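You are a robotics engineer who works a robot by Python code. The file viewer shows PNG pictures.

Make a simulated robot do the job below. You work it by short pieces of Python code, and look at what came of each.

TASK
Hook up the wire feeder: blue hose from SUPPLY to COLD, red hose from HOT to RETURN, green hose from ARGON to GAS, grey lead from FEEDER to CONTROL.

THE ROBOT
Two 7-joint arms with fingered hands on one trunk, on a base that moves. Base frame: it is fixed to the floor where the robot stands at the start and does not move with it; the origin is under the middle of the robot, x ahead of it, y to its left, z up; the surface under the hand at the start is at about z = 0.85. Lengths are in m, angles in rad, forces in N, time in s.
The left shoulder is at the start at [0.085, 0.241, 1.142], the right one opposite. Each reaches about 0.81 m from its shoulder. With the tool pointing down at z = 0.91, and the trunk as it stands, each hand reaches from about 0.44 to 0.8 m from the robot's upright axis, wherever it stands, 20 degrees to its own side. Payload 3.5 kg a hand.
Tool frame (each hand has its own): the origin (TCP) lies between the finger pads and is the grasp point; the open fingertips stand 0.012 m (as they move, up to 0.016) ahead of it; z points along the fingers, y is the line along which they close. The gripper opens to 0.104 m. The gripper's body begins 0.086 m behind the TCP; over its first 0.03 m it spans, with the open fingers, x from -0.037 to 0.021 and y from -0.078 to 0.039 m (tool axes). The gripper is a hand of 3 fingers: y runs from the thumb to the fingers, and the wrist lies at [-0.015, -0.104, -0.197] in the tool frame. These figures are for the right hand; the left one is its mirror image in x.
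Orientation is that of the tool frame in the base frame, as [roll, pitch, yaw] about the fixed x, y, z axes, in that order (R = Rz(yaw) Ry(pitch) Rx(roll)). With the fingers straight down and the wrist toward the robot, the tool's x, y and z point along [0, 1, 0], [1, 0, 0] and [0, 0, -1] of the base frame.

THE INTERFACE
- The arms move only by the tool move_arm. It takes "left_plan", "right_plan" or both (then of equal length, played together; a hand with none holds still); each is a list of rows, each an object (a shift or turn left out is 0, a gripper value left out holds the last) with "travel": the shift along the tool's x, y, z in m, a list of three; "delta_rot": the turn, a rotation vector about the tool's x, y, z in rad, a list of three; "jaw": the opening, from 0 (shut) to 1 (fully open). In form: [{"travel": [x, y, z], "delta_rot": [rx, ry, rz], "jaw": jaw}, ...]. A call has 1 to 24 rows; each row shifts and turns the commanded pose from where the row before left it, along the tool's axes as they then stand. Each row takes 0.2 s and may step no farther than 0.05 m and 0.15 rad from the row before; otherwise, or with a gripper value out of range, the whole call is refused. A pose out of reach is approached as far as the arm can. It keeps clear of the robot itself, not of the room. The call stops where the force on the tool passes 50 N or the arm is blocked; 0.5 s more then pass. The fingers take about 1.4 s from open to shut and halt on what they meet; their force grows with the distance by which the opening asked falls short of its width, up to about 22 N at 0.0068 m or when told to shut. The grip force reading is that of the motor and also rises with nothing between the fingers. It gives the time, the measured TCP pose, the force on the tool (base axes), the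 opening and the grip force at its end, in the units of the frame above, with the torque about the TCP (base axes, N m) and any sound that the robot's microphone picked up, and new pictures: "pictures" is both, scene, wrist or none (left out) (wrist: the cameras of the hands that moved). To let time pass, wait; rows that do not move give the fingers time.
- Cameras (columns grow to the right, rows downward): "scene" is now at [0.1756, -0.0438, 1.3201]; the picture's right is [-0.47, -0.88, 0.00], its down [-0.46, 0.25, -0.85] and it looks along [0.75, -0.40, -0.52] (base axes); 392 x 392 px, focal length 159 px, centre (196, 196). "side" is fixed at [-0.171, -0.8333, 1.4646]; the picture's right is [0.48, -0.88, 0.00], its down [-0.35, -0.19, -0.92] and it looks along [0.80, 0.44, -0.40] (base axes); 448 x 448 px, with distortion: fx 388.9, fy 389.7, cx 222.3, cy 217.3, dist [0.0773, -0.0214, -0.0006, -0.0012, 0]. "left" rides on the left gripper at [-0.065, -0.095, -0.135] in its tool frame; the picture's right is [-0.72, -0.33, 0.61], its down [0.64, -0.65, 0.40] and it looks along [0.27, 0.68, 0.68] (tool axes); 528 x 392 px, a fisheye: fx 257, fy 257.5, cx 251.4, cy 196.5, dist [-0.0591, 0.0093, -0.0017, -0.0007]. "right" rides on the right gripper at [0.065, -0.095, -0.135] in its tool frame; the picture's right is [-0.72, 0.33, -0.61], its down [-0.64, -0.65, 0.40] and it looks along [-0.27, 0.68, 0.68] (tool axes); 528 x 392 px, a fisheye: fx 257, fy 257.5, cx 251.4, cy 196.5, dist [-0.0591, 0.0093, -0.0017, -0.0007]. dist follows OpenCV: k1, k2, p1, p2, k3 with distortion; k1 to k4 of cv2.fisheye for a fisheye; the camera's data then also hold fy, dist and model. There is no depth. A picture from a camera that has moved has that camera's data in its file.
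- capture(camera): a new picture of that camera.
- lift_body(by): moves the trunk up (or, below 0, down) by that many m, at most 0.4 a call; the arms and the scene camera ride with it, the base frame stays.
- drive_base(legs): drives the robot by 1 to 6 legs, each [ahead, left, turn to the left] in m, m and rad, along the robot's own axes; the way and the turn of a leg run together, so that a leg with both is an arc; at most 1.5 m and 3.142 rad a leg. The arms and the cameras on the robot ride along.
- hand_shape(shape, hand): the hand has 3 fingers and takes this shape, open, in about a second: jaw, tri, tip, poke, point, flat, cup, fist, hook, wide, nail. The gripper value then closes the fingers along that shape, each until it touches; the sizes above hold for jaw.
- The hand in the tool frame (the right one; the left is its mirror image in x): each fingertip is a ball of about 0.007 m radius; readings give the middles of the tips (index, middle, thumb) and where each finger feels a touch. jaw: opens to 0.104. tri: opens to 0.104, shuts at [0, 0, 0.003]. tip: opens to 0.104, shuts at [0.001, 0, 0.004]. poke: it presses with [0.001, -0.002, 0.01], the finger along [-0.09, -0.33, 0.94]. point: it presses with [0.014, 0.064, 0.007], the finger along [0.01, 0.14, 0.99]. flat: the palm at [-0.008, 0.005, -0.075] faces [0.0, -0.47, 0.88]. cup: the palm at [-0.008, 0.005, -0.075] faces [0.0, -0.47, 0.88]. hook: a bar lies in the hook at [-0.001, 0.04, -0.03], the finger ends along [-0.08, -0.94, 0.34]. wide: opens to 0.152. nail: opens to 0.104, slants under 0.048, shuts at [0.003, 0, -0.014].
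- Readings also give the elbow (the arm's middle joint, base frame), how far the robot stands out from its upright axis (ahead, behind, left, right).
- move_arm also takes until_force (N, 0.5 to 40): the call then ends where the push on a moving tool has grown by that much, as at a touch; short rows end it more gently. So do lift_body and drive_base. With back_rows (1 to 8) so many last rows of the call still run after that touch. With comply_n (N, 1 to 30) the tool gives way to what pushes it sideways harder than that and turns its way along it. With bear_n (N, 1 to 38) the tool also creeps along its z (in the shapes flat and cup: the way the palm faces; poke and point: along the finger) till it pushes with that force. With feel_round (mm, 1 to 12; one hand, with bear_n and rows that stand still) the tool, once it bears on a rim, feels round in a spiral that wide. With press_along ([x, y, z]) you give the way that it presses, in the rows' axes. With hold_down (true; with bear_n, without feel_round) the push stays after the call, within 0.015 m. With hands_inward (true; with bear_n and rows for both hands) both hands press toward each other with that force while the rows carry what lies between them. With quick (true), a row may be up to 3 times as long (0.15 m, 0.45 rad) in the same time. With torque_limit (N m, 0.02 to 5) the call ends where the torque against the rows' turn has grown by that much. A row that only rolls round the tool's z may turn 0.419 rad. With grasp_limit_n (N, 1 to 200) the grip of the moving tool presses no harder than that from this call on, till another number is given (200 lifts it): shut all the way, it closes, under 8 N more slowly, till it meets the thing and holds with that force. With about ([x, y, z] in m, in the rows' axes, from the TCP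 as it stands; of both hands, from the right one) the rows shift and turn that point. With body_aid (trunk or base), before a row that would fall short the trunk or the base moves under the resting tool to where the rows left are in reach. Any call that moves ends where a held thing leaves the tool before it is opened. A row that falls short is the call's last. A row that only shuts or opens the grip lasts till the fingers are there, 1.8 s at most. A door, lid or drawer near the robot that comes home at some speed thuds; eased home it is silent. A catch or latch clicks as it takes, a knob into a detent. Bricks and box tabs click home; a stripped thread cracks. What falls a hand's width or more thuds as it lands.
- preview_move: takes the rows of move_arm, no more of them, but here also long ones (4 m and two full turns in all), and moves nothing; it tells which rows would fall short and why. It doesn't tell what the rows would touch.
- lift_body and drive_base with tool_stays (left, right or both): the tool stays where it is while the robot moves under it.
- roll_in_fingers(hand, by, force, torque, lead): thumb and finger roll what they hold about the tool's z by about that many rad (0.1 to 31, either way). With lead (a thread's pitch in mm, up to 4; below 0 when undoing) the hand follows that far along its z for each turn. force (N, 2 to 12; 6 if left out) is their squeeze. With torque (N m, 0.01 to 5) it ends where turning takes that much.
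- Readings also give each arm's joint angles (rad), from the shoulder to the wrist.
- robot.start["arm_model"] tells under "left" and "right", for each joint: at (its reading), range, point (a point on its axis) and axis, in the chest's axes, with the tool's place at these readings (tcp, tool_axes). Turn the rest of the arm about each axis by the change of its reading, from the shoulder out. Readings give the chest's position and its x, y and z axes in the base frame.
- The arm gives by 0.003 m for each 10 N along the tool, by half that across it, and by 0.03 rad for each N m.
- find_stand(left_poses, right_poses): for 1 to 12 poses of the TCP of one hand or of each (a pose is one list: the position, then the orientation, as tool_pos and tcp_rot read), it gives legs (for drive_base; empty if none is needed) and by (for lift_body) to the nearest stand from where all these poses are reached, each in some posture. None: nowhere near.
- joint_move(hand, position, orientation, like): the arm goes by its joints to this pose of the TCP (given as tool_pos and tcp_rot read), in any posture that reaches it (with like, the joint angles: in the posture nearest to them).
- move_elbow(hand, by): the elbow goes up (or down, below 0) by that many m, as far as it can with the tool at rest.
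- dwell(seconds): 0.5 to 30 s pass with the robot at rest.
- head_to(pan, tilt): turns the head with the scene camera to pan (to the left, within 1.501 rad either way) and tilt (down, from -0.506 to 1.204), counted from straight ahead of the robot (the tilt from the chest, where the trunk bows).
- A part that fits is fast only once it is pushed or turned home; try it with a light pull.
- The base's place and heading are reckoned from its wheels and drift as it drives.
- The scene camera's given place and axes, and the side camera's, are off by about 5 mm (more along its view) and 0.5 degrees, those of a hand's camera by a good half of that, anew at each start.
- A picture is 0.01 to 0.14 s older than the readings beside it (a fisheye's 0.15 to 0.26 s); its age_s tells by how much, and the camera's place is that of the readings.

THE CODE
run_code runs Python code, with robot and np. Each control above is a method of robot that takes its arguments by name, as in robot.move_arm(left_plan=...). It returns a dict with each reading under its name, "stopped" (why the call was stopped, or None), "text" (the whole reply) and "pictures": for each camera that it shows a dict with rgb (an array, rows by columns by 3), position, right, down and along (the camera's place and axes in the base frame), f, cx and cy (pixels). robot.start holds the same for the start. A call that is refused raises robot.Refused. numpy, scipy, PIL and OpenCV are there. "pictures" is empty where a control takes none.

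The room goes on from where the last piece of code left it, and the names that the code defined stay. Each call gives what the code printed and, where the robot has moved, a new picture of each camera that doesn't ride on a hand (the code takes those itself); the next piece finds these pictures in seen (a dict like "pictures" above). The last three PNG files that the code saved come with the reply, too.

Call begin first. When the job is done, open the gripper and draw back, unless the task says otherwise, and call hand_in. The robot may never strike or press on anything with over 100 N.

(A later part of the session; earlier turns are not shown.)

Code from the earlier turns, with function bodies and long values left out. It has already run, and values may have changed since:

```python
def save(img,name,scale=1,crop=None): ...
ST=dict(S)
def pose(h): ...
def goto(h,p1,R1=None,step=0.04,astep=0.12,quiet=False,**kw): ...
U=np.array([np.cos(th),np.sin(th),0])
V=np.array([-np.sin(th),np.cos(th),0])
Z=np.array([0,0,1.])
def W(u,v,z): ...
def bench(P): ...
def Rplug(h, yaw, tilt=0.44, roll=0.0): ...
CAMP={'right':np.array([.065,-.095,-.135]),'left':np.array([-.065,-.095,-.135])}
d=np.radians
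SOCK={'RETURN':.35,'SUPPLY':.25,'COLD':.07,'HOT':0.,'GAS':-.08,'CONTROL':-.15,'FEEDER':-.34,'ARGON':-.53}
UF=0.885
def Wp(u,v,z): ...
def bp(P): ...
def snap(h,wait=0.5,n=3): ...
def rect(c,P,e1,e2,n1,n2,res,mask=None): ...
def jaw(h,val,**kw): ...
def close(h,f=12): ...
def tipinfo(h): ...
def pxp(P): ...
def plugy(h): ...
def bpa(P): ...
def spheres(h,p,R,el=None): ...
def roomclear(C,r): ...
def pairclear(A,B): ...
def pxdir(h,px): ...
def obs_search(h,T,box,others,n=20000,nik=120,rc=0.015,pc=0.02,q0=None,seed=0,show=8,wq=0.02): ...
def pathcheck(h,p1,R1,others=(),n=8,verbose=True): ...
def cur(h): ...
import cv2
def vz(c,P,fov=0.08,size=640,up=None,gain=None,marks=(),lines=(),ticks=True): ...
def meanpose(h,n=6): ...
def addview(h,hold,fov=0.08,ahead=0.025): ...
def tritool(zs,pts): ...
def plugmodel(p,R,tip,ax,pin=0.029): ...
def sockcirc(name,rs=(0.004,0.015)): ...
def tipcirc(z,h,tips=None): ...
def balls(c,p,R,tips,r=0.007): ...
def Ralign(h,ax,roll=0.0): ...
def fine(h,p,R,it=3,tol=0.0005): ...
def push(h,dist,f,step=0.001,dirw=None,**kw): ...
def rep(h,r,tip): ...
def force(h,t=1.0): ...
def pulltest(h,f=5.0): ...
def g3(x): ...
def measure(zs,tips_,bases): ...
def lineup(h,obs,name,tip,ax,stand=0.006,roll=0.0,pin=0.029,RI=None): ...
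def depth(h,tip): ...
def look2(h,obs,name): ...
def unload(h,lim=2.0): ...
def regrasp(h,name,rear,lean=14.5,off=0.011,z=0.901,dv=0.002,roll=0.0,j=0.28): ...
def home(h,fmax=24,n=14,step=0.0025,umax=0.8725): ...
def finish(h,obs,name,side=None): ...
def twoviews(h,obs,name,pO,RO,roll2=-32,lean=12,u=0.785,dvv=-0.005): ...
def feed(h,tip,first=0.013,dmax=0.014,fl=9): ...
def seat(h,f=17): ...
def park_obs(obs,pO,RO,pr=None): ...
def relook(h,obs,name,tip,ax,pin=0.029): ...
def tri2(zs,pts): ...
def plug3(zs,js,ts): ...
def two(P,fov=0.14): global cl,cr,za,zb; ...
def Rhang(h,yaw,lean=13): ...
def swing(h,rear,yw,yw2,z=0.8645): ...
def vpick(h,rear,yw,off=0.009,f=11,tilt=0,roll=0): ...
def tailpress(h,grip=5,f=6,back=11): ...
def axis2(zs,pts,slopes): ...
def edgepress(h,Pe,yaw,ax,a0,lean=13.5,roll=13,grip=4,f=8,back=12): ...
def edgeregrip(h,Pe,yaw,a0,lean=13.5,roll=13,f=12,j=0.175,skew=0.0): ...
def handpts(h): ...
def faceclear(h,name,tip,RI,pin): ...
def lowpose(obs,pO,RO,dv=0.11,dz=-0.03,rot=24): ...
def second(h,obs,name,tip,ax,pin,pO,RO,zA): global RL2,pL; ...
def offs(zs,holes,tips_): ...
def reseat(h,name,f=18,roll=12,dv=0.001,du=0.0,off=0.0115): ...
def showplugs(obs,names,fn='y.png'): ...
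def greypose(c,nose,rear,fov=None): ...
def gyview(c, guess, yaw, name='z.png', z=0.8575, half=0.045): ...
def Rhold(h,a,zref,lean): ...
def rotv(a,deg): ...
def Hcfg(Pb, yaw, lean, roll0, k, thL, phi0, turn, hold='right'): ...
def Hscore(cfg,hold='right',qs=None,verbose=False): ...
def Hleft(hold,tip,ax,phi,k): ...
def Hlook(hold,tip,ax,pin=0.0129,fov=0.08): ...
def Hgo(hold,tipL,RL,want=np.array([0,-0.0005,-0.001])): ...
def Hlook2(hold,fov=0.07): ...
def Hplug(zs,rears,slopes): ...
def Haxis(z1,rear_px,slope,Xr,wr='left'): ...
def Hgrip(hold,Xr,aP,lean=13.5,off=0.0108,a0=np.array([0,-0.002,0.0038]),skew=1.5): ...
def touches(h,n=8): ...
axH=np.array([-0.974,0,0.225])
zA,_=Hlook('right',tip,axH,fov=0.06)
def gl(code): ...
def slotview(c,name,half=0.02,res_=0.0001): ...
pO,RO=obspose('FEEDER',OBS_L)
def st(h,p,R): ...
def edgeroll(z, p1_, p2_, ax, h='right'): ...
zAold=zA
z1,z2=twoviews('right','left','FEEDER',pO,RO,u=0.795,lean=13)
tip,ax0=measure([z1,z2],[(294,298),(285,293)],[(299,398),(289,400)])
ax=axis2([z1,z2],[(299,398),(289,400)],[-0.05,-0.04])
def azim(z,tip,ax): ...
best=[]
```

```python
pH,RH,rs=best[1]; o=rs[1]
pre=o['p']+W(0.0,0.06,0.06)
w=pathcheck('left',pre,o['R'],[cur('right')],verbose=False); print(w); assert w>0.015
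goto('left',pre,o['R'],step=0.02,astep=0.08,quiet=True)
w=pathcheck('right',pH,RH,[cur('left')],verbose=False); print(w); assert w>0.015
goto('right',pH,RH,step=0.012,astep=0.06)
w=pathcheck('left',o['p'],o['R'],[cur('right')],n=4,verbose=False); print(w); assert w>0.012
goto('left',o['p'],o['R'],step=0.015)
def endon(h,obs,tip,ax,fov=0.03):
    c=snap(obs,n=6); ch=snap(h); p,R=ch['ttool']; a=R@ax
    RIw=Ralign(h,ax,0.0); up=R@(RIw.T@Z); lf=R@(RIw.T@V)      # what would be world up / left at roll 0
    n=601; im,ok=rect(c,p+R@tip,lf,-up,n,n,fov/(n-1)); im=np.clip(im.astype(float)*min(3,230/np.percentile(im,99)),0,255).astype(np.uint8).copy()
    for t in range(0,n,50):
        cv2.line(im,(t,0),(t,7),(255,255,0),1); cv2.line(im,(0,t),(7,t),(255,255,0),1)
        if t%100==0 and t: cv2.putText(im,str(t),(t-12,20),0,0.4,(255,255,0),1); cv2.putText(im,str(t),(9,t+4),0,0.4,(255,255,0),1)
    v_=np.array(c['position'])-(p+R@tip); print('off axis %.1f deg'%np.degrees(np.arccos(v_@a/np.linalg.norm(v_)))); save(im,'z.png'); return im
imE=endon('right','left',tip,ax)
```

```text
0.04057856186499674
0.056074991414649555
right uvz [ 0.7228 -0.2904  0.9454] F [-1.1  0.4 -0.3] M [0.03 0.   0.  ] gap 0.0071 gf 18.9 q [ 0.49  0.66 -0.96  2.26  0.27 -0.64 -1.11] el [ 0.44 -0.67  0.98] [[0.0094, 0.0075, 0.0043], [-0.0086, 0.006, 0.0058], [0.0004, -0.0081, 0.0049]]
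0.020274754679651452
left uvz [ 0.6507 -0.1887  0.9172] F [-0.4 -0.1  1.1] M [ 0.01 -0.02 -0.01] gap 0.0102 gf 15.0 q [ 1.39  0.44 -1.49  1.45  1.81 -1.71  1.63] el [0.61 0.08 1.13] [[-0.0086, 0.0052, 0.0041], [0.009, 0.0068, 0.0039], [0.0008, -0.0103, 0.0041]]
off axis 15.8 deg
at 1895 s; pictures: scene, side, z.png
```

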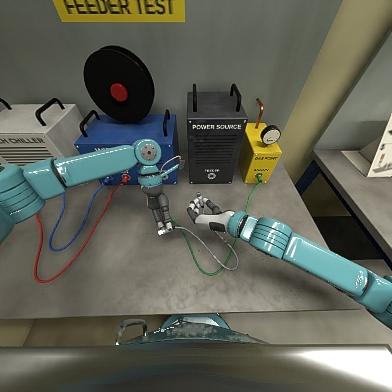

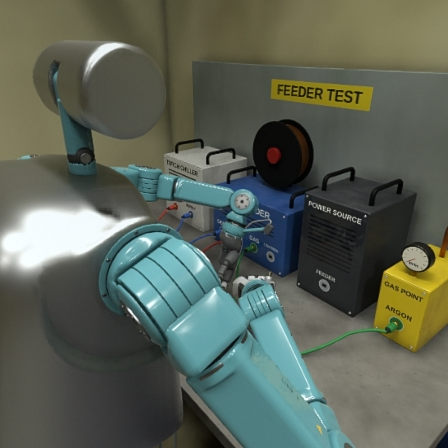

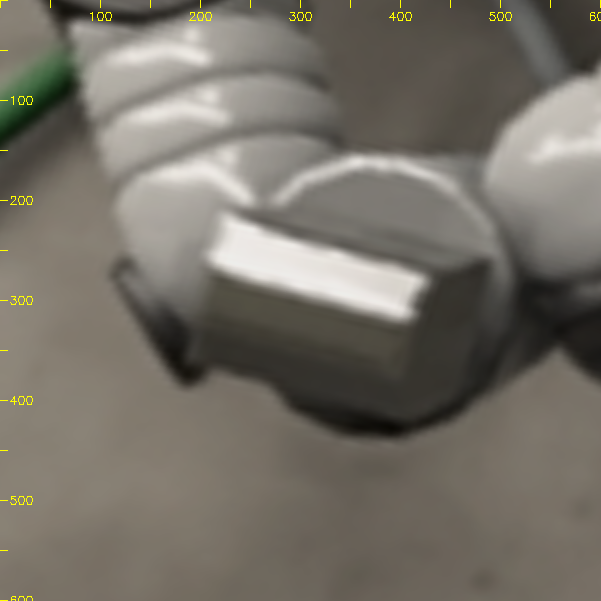

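```python
def stripfit(im,x0,x1,y0,y1,thr=170):
    g=im.astype(float).mean(2); out=[]
    for x in range(x0,x1,4):
        col=g[y0:y1,x]; k=np.argmax(col); a_=k;b_=k
        while a_>0 and col[a_]>thr: a_-=1
        while b_<len(col)-1 and col[b_]>thr: b_+=1
        out.append((x,y0+a_,y0+b_))
    o_=np.array(out,float); return [np.degrees(np.arctan(np.polyfit(o_[:,0],o_[:,i],1)[0])).round(1) for i in (1,2)]
fits=stripfit(imE,245,395,215,330); print(fits); rho=float(np.mean(fits)); assert 12<rho<20
pl,Rl=pose('left'); goto('left',pl+W(0,0.05,0.06),Rl,step=0.02,quiet=True)
RI=Ralign('right',ax,d(rho)); p=Wp(0.79,-0.34,0.915)
w=pathcheck('right',p,RI,[cur('left')],verbose=False); print(w); assert w>0.015
goto('right',p,RI,step=0.012,astep=0.06)
pre=pO+W(-0.03,0.03,0.05)
w=pathcheck('left',pre,RO,[cur('right')],verbose=False); print(w); assert w>0.015
goto('left',pre,RO,step=0.02,astep=0.08,quiet=True); goto('left',pO,RO,step=0.015)
PIN=0.013
S_,RI,zA=lineup('right','left','FEEDER',tip,ax,stand=0.013,pin=PIN,RI=RI)
zB=second('right','left','FEEDER',tip,ax,PIN,pO,RO,zA); save(np.hstack([zA['im'],zB['im']]),'y.png')
```

```text
[np.float64(16.7), np.float64(14.6)]
0.04479039479483915
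right uvz [ 0.7895 -0.3385  0.9159] F [-0.5 -0.9  0.3] M [ 0.05 -0.    0.04] gap 0.0079 gf 18.1 q [ 0.91  0.59 -0.85  1.64  1.49 -0.99 -0.96] el [ 0.53 -0.65  1.04] [[0.0075, 0.0079, 0.004], [-0.0082, 0.0079, 0.005], [0.0008, -0.0079, 0.0048]]
0.07126082207260889
left uvz [ 0.7499 -0.2431  0.9262] F [ 0.1 -0.5  0.2] M [ 0.02  0.01 -0.03] gap 0.0096 gf 14.7 q [ 1.44  0.42 -1.46  1.47  1.56 -1.42  2.  ] el [0.62 0.07 1.14] [[-0.0072, 0.0028, 0.0037], [0.01, 0.0071, 0.0045], [0.0005, -0.01, 0.0042]]
right uvz [ 0.8432 -0.3417  0.9046] F [0.7 0.8 0. ] M [-0.   -0.02  0.03] gap 0.0071 gf 18.0 q [ 1.    0.46 -0.84  1.31  1.57 -1.05 -1.18] el [ 0.56 -0.62  1.05] [[0.0087, 0.008, 0.0043], [-0.0081, 0.0073, 0.0057], [0.0008, -0.0061, 0.0035]]
tip now [ 0.8731 -0.3408  0.8985] [ 1.     0.006 -0.002]
clear 0.019758520798418666
left uvz [ 0.7409 -0.1932  0.9223] F [-0.1 -0.7  0. ] M [ 0.    0.   -0.01] gap 0.0094 gf 15.1 q [ 1.21  0.71 -1.3   1.56  1.78 -1.16  1.62] el [0.57 0.15 1.1 ] [[-0.008, 0.0044, 0.0036], [0.0089, 0.0079, 0.0044], [0.0002, -0.0099, 0.0038]]
tip now [ 0.8731 -0.3406  0.8983] [ 1.     0.006 -0.002]
at 1910 s; pictures: scene, side, z.png, y.png
```

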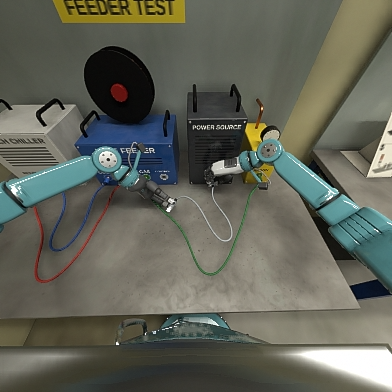

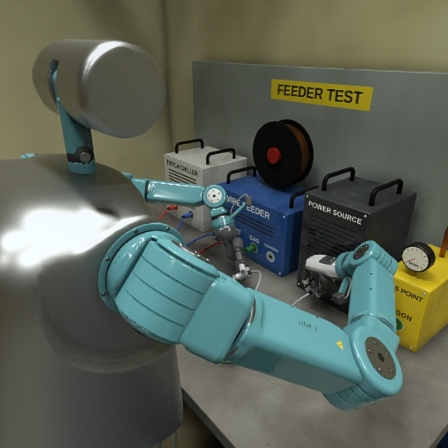

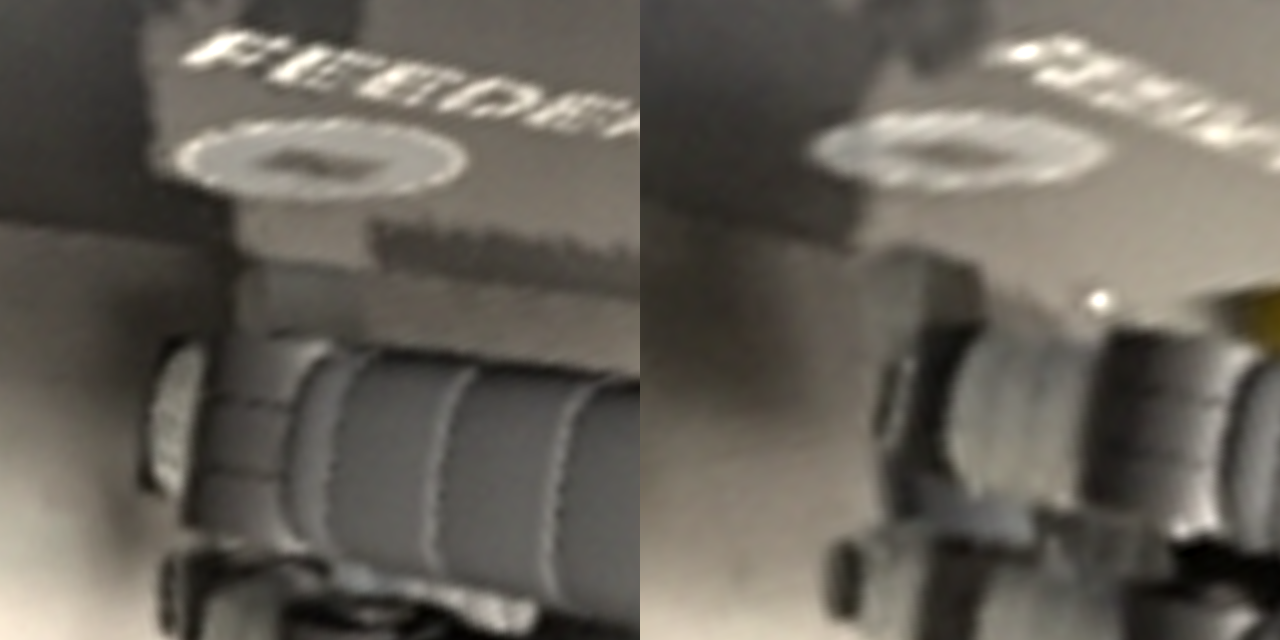

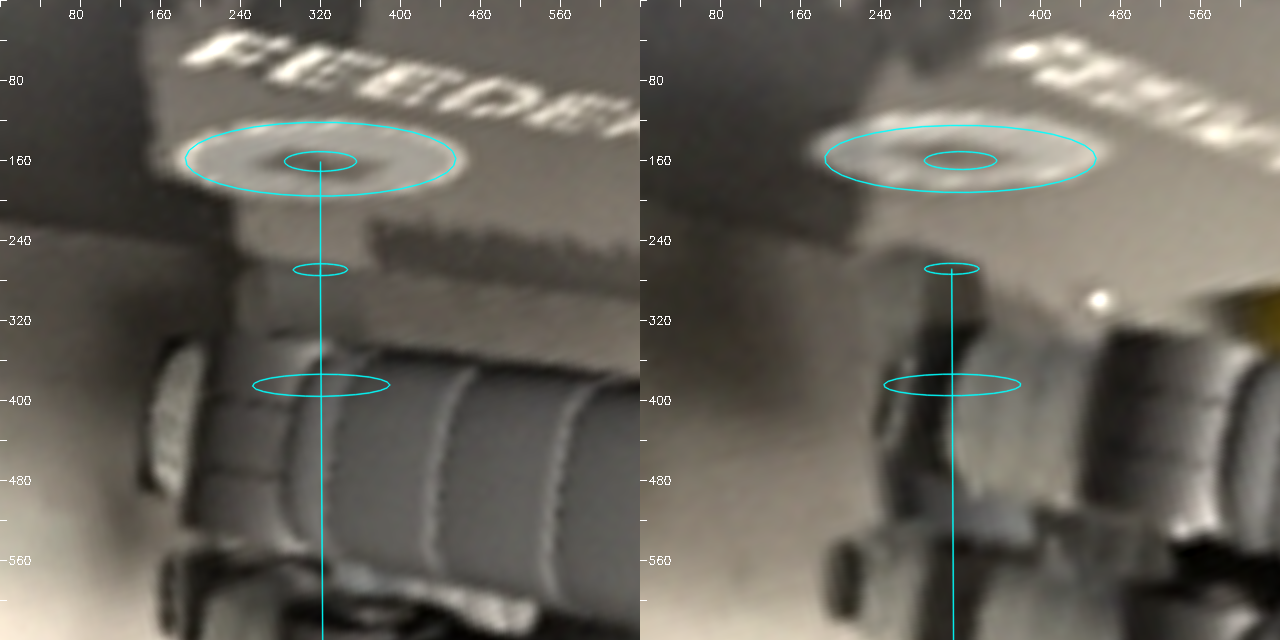

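```python
x,gap=offs([zA,zB],[(320,161),(320,153)],[(304,268),(284,258)]); print(x,gap)
p,R=pose('right'); pT=p-V*x[0]-Z*x[1]+U*0.004
goto('right',pT-U*0.006,RI,step=0.004,quiet=True); goto('right',pT,RI,step=0.002,until_force=2)
zB=relook('right','left','FEEDER',tip,ax,PIN)
goto('left',pO,RO,step=0.02,astep=0.08,quiet=True)
zA=relook('right','left','FEEDER',tip,ax,PIN)
def enh(z,lo=5,hi=70):
    g=z['raw'].astype(float); r_=g[150:380,200:440]; a_,b_=np.percentile(r_,lo),np.percentile(r_,97)
    im=np.clip((g-a_*0.7)/(b_-a_*0.7),0,1)**0.8*255; im=im.astype(np.uint8).copy()
    for t in range(0,640,40):
        cv2.line(im,(t,0),(t,6),(255,255,0),1); cv2.line(im,(0,t),(6,t),(255,255,0),1)
        if t%80==0 and t: cv2.putText(im,str(t),(t-12,18),0,0.38,(255,255,0),1); cv2.putText(im,str(t),(8,t+4),0,0.38,(255,255,0),1)
    return im
save(np.hstack([enh(zA),enh(zB)]),'z.png'); save(np.hstack([zA['im'],zB['im']]),'y.png')
```

```text
hole [ 0.8854 -0.3401  0.8999] 0.4 tip-hole [-0.0109 -0.0012 -0.006 ] 0.4 lateral [-0.0013 -0.006 ]
[-0.0013 -0.006 ] 0.010883929178627825
right uvz [ 0.8468 -0.3399  0.9095] F [ 0.8 -0.7 -0.5] M [ 0.02 -0.   -0.02] gap 0.007 gf 17.8 q [ 1.01  0.45 -0.84  1.3   1.57 -1.05 -1.16] el [ 0.56 -0.62  1.05] [[0.0064, 0.0078, 0.0039], [-0.0081, 0.0072, 0.0053], [0.0006, -0.0076, 0.0036]]
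tip now [ 0.877  -0.338   0.9037] [ 1.    -0.002 -0.   ]
tip now [ 0.877  -0.338   0.9037] [ 1.    -0.002 -0.   ]
at 1916 s; pictures: scene, side, z.png, y.png
```

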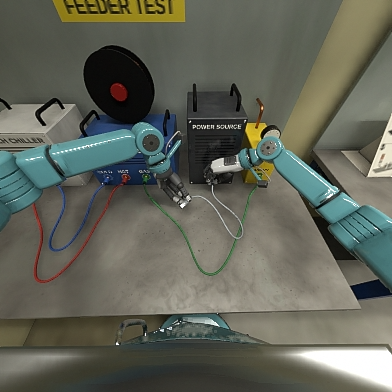

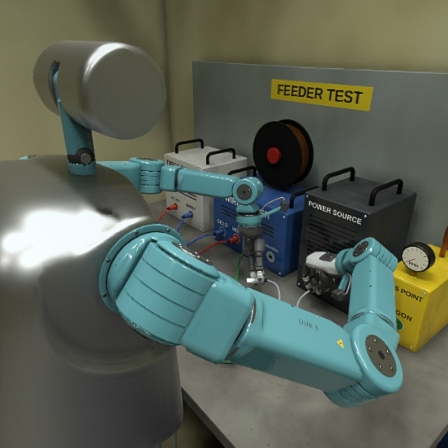

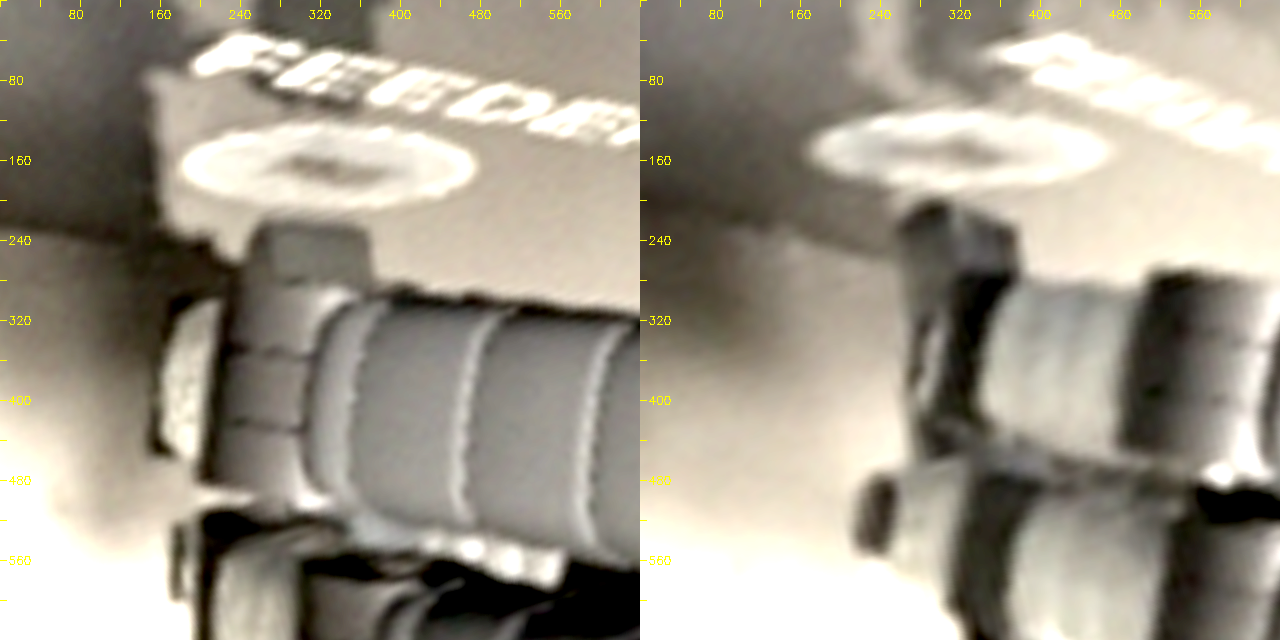

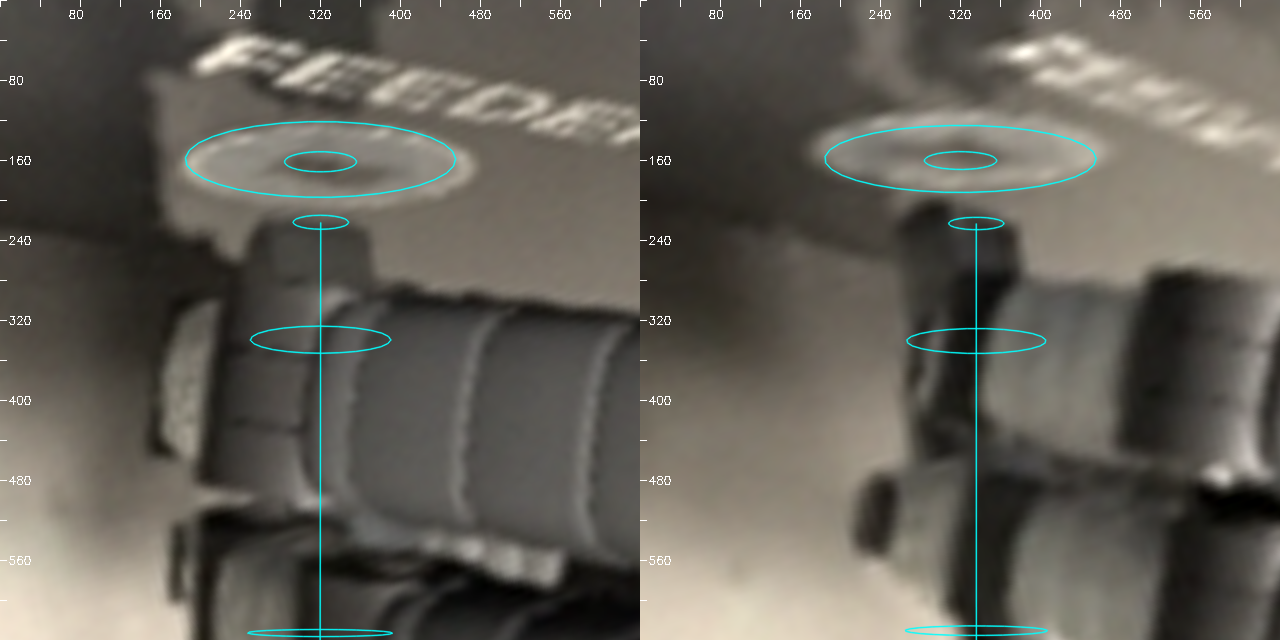

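```python
x,gap=offs([zA,zB],[(329,167),(321,151)],[(310,228),(320,212)])
p,R=pose('right'); pT=p-V*0.0027-Z*0.0013+U*0.003
goto('right',pT-U*0.007,RI,step=0.004,quiet=True); goto('right',pT,RI,step=0.002,until_force=2)
zA=relook('right','left','FEEDER',tip,ax,PIN)
for dv_,dz_,ro in ((0.135,-0.075,40),(0.125,-0.06,34),(0.11,-0.03,24)):
    pL_,RL_=lowpose('left',pO,RO,dv=dv_,dz=dz_,rot=ro); pL_=pL_+W(-0.008,0,0.0)
    B,e,m=st('left',pL_,RL_); print(bp(pL_).round(3),bp(pL_+RL_@CAMP['left']).round(3),'e %.4f m %.2f rc %.3f pc %.3f'%(e,m,roomclear(*B),pairclear(B,cur('right'))))
save(np.hstack([zA['raw'],enh(zA)]),'z.png')
```

```text
hole [ 0.8859 -0.342   0.8984] 0.8 tip-hole [-0.0082  0.0041  0.0031] 0.8 lateral [0.0042 0.0031]
right uvz [ 0.8495 -0.3438  0.9086] F [-0.3  0.1  0. ] M [ 0.02 -0.01  0.01] gap 0.0074 gf 18.3 q [ 1.01  0.45 -0.83  1.29  1.57 -1.06 -1.17] el [ 0.56 -0.62  1.04] [[0.0094, 0.0074, 0.0029], [-0.0081, 0.0076, 0.0046], [0.0008, -0.0081, 0.0039]]
tip now [ 0.8789 -0.342   0.9025] [ 1.    -0.003 -0.001]
[ 0.743 -0.207  0.89 ] [ 0.819 -0.101  1.01 ] e 0.0000 m 0.92 rc -0.023 pc 0.120
[ 0.743 -0.204  0.895] [ 0.819 -0.111  1.025] e 0.0000 m 0.93 rc -0.015 pc 0.120
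[ 0.743 -0.195  0.91 ] [ 0.819 -0.126  1.055] e 0.0000 m 0.86 rc 0.008 pc 0.120
at 1919 s; pictures: scene, side, z.png
```

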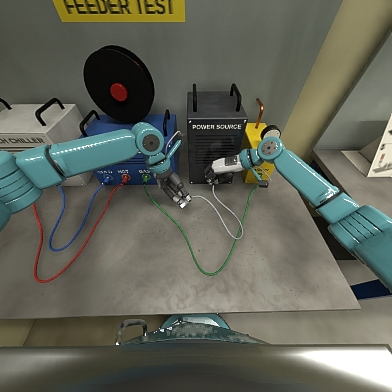

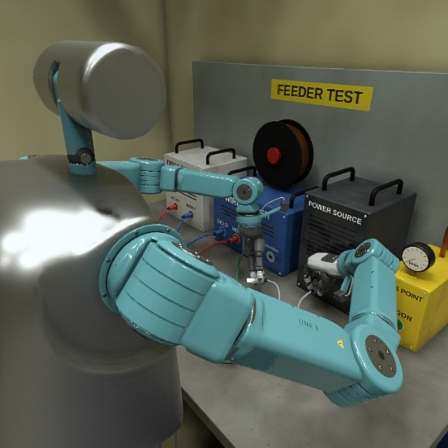

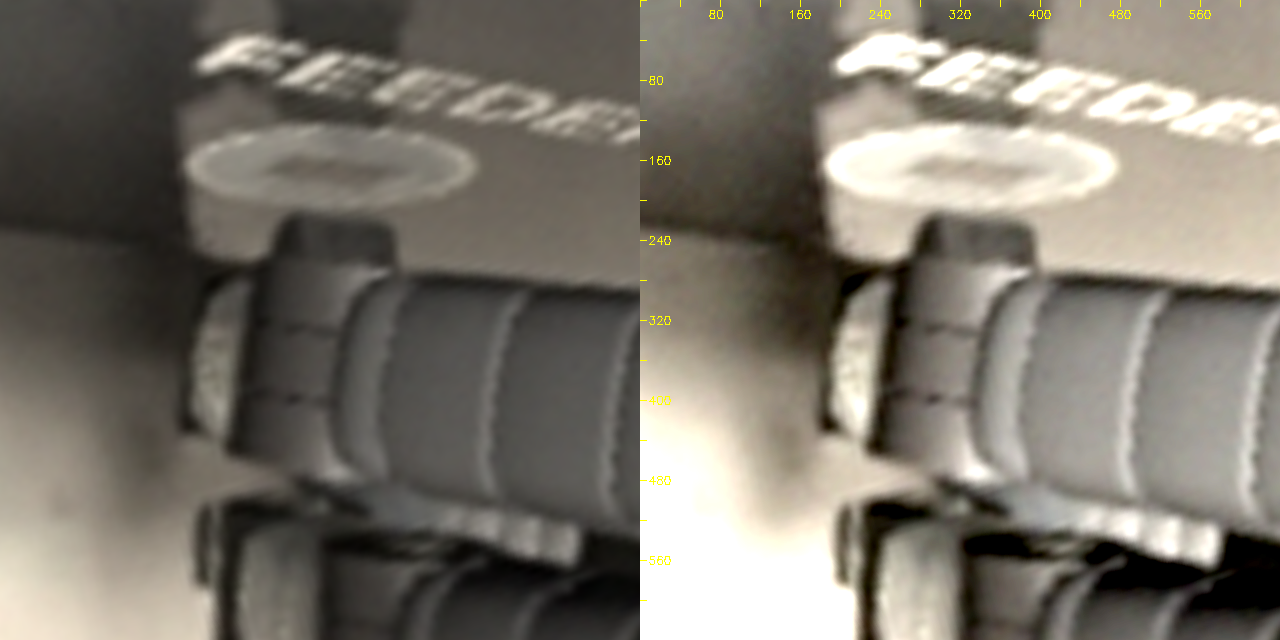

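```python
PLUGS=(np.array([[0.865,-0.08,0.9],[0.825,-0.088,0.885],[0.865,0.0,0.9],[0.865,0.07,0.9]]),np.array([0.025,0.025,0.025,0.025]))
rs=obs_search('left',(0.88,-0.34,0.9),(0.78,0.85,-0.26,-0.16,0.89,0.945),[cur('right'),PLUGS],n=30000,nik=120,pc=0.02,show=8)
```

```text
cands 3
0 D 0.170 cam [ 0.834 -0.182  0.945] tcp [ 0.75  -0.338  0.952] (436, 140) q [ 0.89  0.39 -1.06  1.34  2.2  -0.98  2.22] m 0.66 rc 0.019 pc 0.022 el [0.55 0.07 1.01]
1 D 0.191 cam [ 0.788 -0.176  0.936] tcp [ 0.743 -0.346  0.957] (436, 140) q [ 0.73  0.44 -1.03  1.58  2.11 -0.63  2.31] m 0.69 rc 0.020 pc 0.029 el [0.52 0.08 0.98]
2 D 0.204 cam [ 0.786 -0.162  0.932] tcp [ 0.743 -0.33   0.97 ] (436, 140) q [ 0.69  0.46 -0.97  1.59  2.21 -0.69  2.29] m 0.65 rc 0.032 pc 0.021 el [0.51 0.09 0.98]
at 1919 s; pictures: none, as the robot has not moved
```

```python
r=push('right',0.0095,3,step=0.001,dirw=U+V*0.07); rep('right',r,tip)
zA=relook('right','left','FEEDER',tip,ax,PIN)
```

```text
tip [ 0.8873 -0.3397  0.9037] F [-0.9 -0.9 -0.7] M [0.01 0.03 0.  ] gap 0.0075 gf 18.4 [[0.0096, 0.0078, 0.0043], [-0.0079, 0.0071, 0.0052], [0.0017, -0.0081, 0.0036]] | stop: None | heard: None
tip now [ 0.8871 -0.3399  0.9035] [ 1.    -0.004  0.   ]
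at 1922 s; pictures: scene, side, z.png
```

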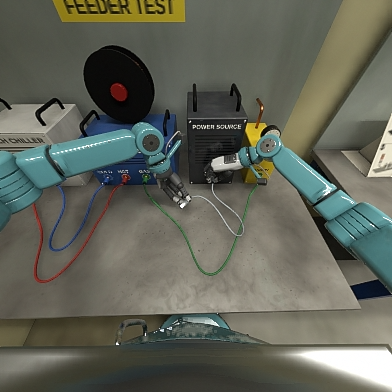

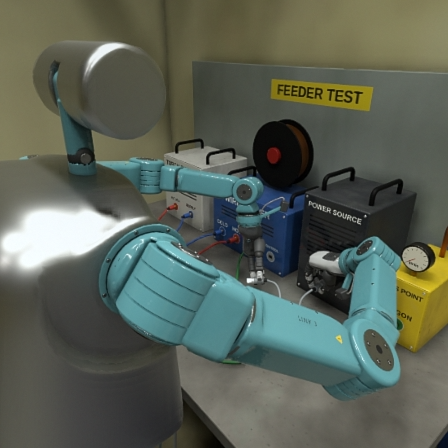

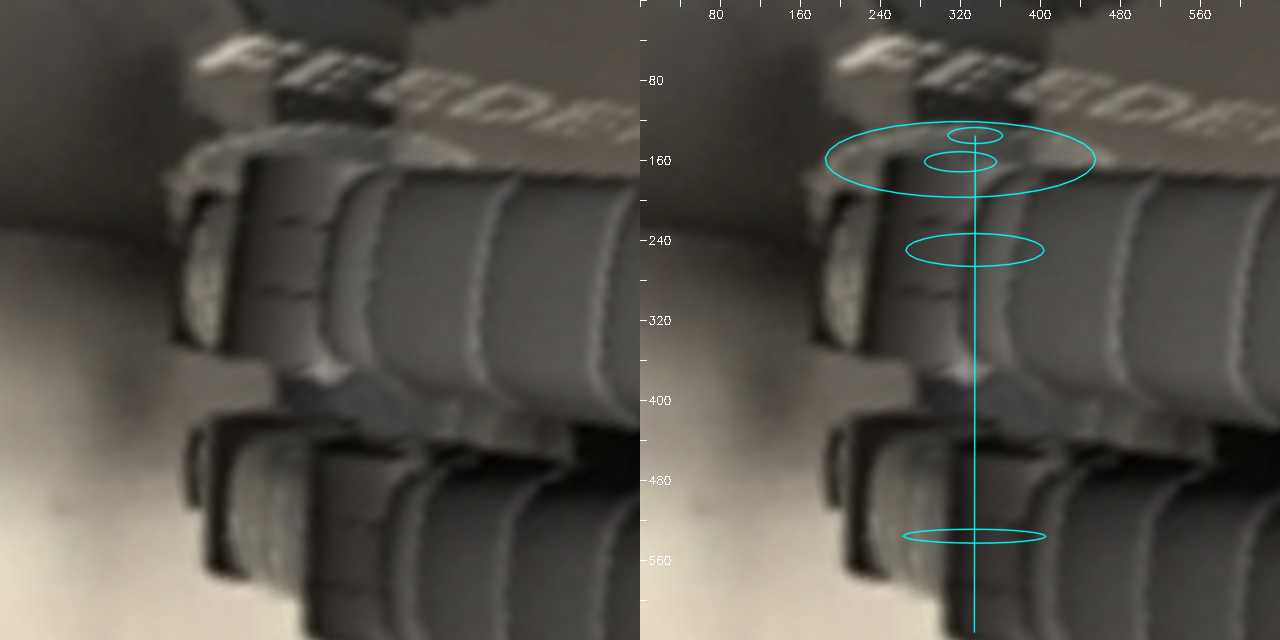

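```python
ST.pop('heard',None)
sn=home('right',fmax=10,n=4,step=0.002,umax=0.8695); print(sn)
zA=relook('right','left','FEEDER',tip,ax,PIN)
```

```text
tip [ 0.8579 -0.3429  0.91  ] F [-1.8 -0.2 -0.8] M [0.01 0.03 0.  ] gap 0.0076 gf 18.0 [[0.0089, 0.0082, 0.0035], [-0.0071, 0.0072, 0.0056], [0.001, -0.0082, 0.0047]] | stop: None | heard: None
 tip [ 0.8601 -0.3421  0.9096] F [-4.4 -0.3  0.9] M [0.01 0.03 0.01] gap 0.0076 gf 18.2 [[0.009, 0.0083, 0.0046], [-0.0063, 0.0073, 0.0043], [0.0007, -0.0078, 0.0039]] | stop: None | heard: None
 tip [ 0.8629 -0.3427  0.9105] F [-2.8  0.1  0.3] M [0.02 0.01 0.  ] gap 0.0077 gf 18.2 [[0.0098, 0.0077, 0.0042], [-0.0069, 0.0069, 0.0048], [0.0017, -0.0073, 0.0042]] | stop: None | heard: None
 tip [ 0.8634 -0.3426  0.9106] F [-4.8  1.   0.3] M [ 0.   -0.01  0.03] gap 0.0079 gf 17.9 [[0.0089, 0.0077, 0.0028], [-0.0071, 0.0076, 0.0057], [0.0016, -0.008, 0.0046]] | stop: None | heard: None
False
tip now [ 0.8917 -0.3411  0.9044] [ 1.    -0.002 -0.002]
at 1927 s; pictures: scene, side, z.png
```

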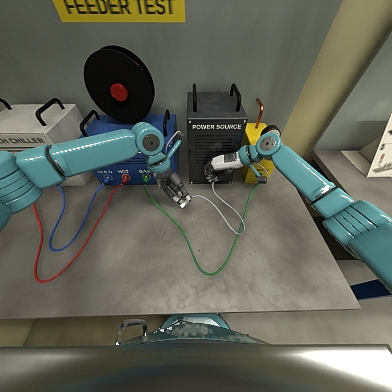

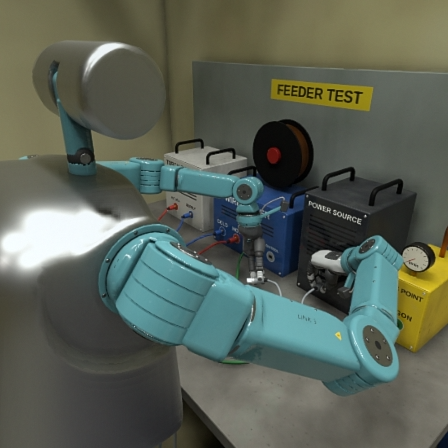

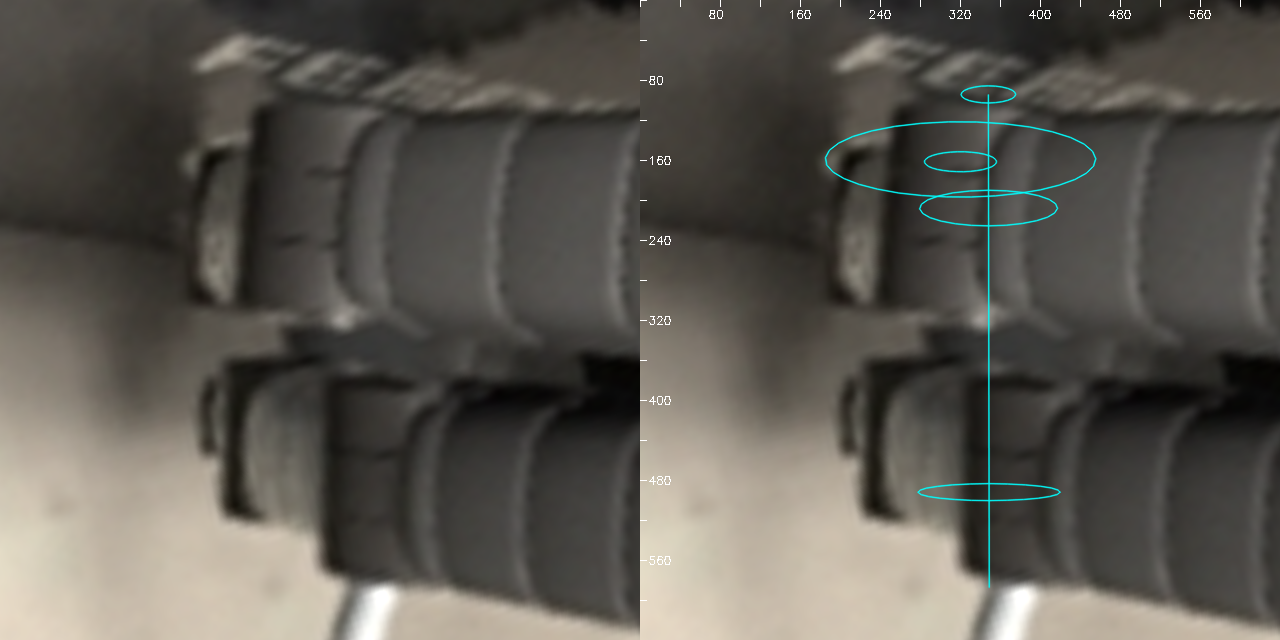

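```python
sn=home('right',fmax=17,n=8,step=0.002,umax=0.872); print(sn)
za,zb=look2('right','left','FEEDER'); tipinfo('right')
```

```text
tip [ 0.8634 -0.3438  0.91  ] F [-7.1 -0.9  0.8] M [-0.    0.01 -0.01] gap 0.0079 gf 18.0 [[0.0092, 0.0076, 0.004], [-0.0074, 0.0072, 0.0058], [0.0016, -0.0073, 0.0033]] | stop: None | heard: None
 tip [ 0.8657 -0.3427  0.9108] F [-10.5  -1.4   2.2] M [0.02 0.06 0.01] gap 0.008 gf 18.4 [[0.0092, 0.0081, 0.004], [-0.0067, 0.0073, 0.0076], [0.0023, -0.0084, 0.0036]] | stop: None | heard: None
 tip [ 0.8667 -0.3425  0.9096] F [-11.1  -1.2   1.8] M [ 0.04 -0.02  0.02] gap 0.008 gf 17.8 [[0.0097, 0.0072, 0.0039], [-0.0082, 0.0071, 0.0059], [0.0023, -0.007, 0.0035]] | stop: None | heard: None
 tip [ 0.8673 -0.3436  0.9093] F [-11.5  -2.1   0.6] M [-0.01 -0.01  0.02] gap 0.0079 gf 17.9 [[0.0089, 0.008, 0.0039], [-0.0073, 0.0069, 0.007], [0.0027, -0.0078, 0.0044]] | stop: None | heard: None
 tip [ 0.8701 -0.3446  0.9106] F [-15.2  -1.4  -0.1] M [-0.04  0.04  0.04] gap 0.0079 gf 17.8 [[0.0096, 0.0081, 0.0041], [-0.0105, 0.0092, 0.0082], [0.0018, -0.0086, 0.004]] | stop: None | heard: None
False
  tips [[0.0086, 0.012, 0.004], [-0.0089, 0.0107, 0.0035], [-0.0014, -0.0108, 0.0032]]
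at 1934 s; pictures: scene, side, z.png
```

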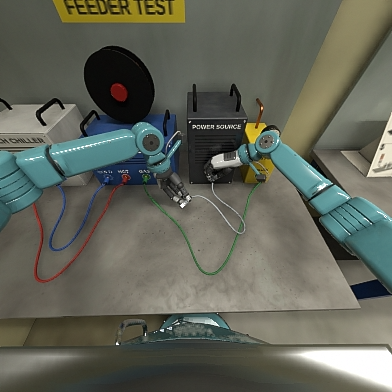

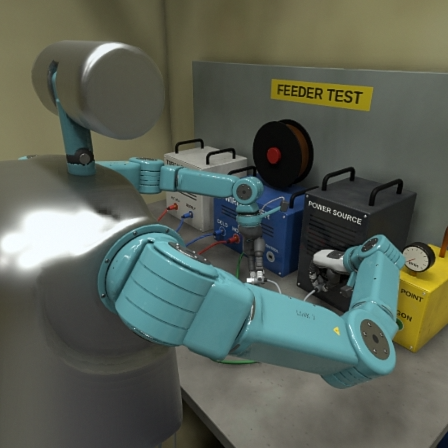

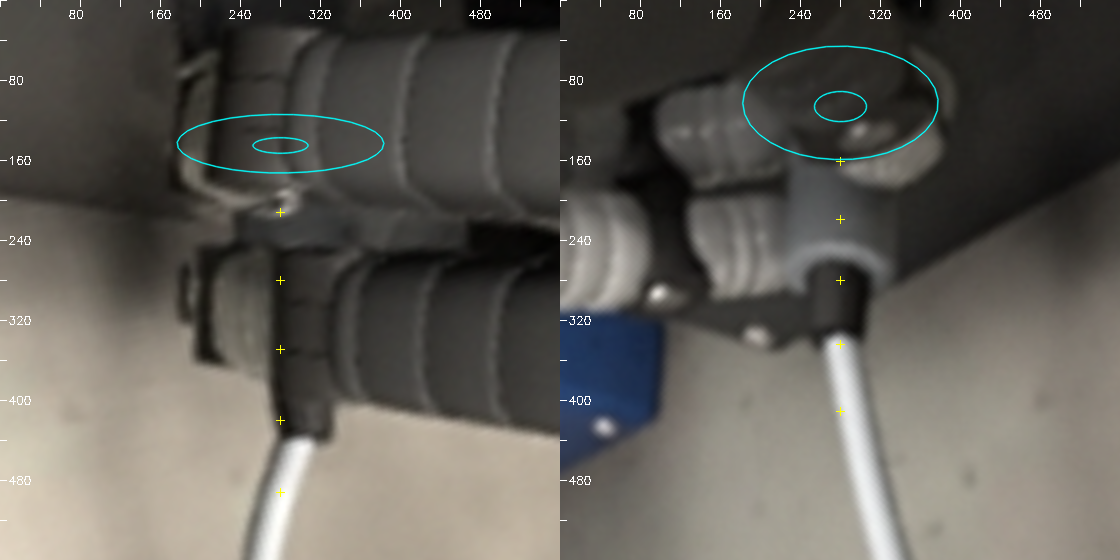

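```python
unload('right'); pA,RA=pose('right'); print(bp(pA))
jaw('right',0.22)
c=snap('right'); S2=Wp(UF,SOCK['FEEDER'],0.9); imA=vz(c,S2-U*0.02,fov=0.07,size=560,lines=sockcirc('FEEDER'),marks=[S2-U*x for x in (0.01,0.02,0.03,0.04)])['im']
pB=pA-U*0.0045-Z*0.0012
goto('right',pB-U*0.004,RA,step=0.003,quiet=True); goto('right',pB,RA,step=0.002,quiet=True); print(bp(pose('right')[0]))
close('right',8); touches('right',4)
za,zb=look2('right','left','FEEDER'); save(np.hstack([imA,zb['im']]),'z.png')
```

```text
[ 0.8695 -0.3438  0.9128]
[ 0.8641 -0.3453  0.9115]
right uvz [ 0.864  -0.3439  0.9119] F [-0.5  1.4  2.3] M [0.04 0.01 0.03] gap 0.0071 gf 4.8 q [ 1.04  0.42 -0.82  1.21  1.57 -1.08 -1.21] el [ 0.57 -0.61  1.05] [[0.0085, 0.005, 0.006], [-0.0037, 0.0067, 0.0125], [0.0012, -0.0051, 0.0068]]
tips [[0.0087, 0.0086, 0.0029], [-0.009, 0.0095, 0.0041], [-0.0004, -0.0088, 0.0021]]
touch-tip [[0.0005, -0.0039, 0.0046], [0.0049, -0.0028, 0.008], [0.0016, 0.0036, 0.0048]]
at 1951 s; pictures: scene, side, z.png
```

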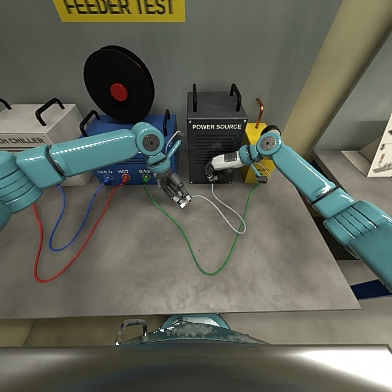

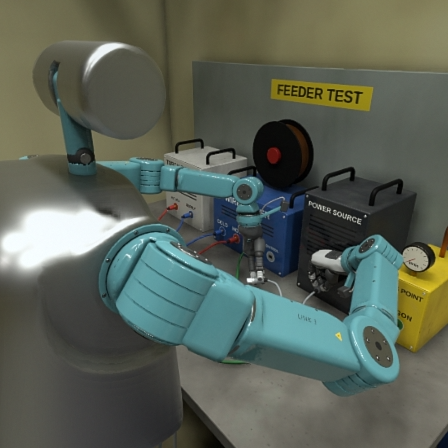

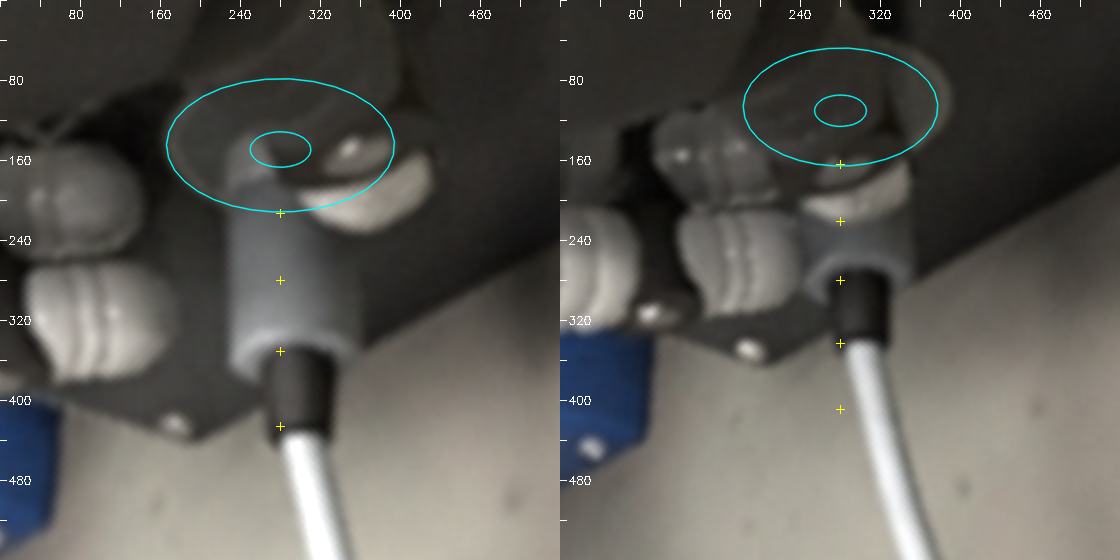

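```python
jaw('right',0.26); p,R=pose('right')
pB=p+R[:,2]*0.0065-U*0.0018
goto('right',pB,RA,step=0.002,until_force=3,quiet=True); print(bp(pose('right')[0]),bp(pB))
close('right',8); touches('right',4)
za,zb=look2('right','left','FEEDER')
```

```text
[ 0.8643 -0.3402  0.905 ] [ 0.8625 -0.3427  0.9061]
right uvz [ 0.8644 -0.3403  0.9049] F [-0.3  0.3  0. ] M [-0.03  0.04 -0.02] gap 0.0119 gf 7.9 q [ 1.03  0.4  -0.82  1.2   1.57 -1.07 -1.23] el [ 0.57 -0.6   1.05] [[0.0072, 0.0059, 0.0032], [-0.0082, 0.0065, 0.0052], [-0.0006, -0.0092, 0.0039]]
tips [[0.0082, 0.0115, 0.0042], [-0.009, 0.0115, 0.0043], [0.0001, -0.0135, 0.0028]]
touch-tip [[-0.0, -0.0056, -0.0009], [-0.0001, -0.0045, 0.0011], [-0.0001, 0.0044, 0.0003]]
at 1958 s; pictures: scene, side, z.png
```

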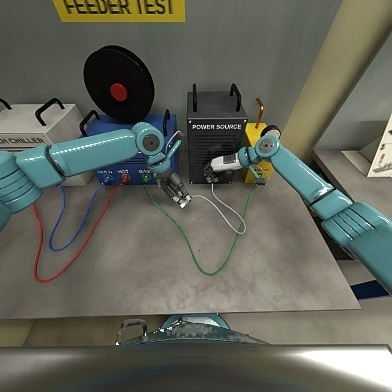

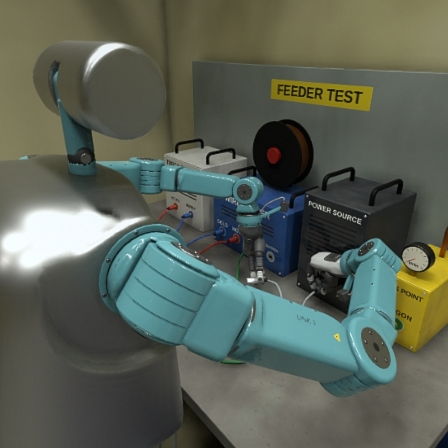

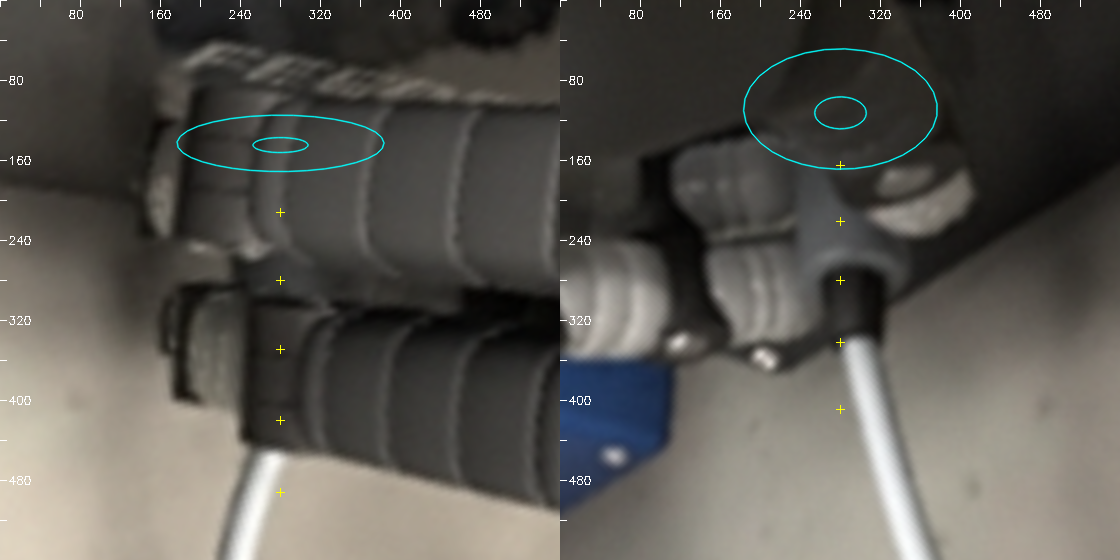

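```python
close('right',22); ST.pop('heard',None)
seat('right',f=17)
za,zb=look2('right','left','FEEDER'); tipinfo('right')
```

```text
right uvz [ 0.8645 -0.3402  0.9053] F [ 0.1 -0.3  0.5] M [ 0.01  0.01 -0.02] gap 0.0099 gf 22.0 q [ 1.03  0.4  -0.82  1.2   1.57 -1.07 -1.23] el [ 0.57 -0.6   1.05] [[0.0088, 0.0067, 0.004], [-0.0083, 0.0082, 0.0046], [0.001, -0.008, 0.0037]]
 tip [ 0.8642 -0.3423  0.905 ] F [-3.2  0.1 -0.4] M [ 0.03 -0.03  0.01] gap 0.01 gf 21.8 [[0.0091, 0.0066, 0.0029], [-0.0091, 0.0079, 0.0053], [0.0018, -0.0073, 0.0042]] | stop: None | heard: None
 tip [ 0.8645 -0.3415  0.9065] F [-7.2 -0.4  0.2] M [0. 0. 0.] gap 0.01 gf 22.1 [[0.0103, 0.0073, 0.0043], [-0.009, 0.0075, 0.0051], [0.0008, -0.0078, 0.0043]] | stop: None | heard: None
 tip [ 0.8655 -0.3417  0.9067] F [-9.8  0.4  0.3] M [-0.02  0.03  0.02] gap 0.0096 gf 21.6 [[0.0097, 0.0074, 0.0042], [-0.0097, 0.0061, 0.005], [0.0021, -0.0076, 0.0035]] | stop: None | heard: None
 tip [ 0.8664 -0.3422  0.9064] F [-9.4  1.2  2.8] M [ 0.04 -0.01  0.04] gap 0.0096 gf 22.0 [[0.0105, 0.0066, 0.0032], [-0.0088, 0.0074, 0.0067], [0.0014, -0.0084, 0.0037]] | stop: None | heard: snap
 tip [ 0.8673 -0.3417  0.9063] F [-12.6   0.3   1.1] M [0.04 0.03 0.05] gap 0.0099 gf 21.7 [[0.0077, 0.0069, 0.0035], [-0.0093, 0.0073, 0.0048], [0.001, -0.0081, 0.0044]] | stop: None | heard: None
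 tip [ 0.8678 -0.3412  0.9069] F [-16.7  -0.7   3.2] M [-0.01  0.05 -0.03] gap 0.0102 gf 21.8 [[0.0083, 0.0064, 0.0034], [-0.008, 0.0067, 0.0049], [0.0022, -0.0085, 0.0038]] | stop: None | heard: None
 tip [ 0.8694 -0.3425  0.9075] F [-17.2  -1.1   3.5] M [0.01 0.06 0.14] gap 0.0095 gf 21.6 [[0.0076, 0.0069, 0.005], [-0.0109, 0.0087, 0.0071], [0.0034, -0.0081, 0.004]] | stop: None | heard: None
  tips [[0.008, 0.0121, 0.0046], [-0.0095, 0.0113, 0.0037], [0.0029, -0.012, 0.0013]]
at 1967 s; pictures: scene, side, z.png
```

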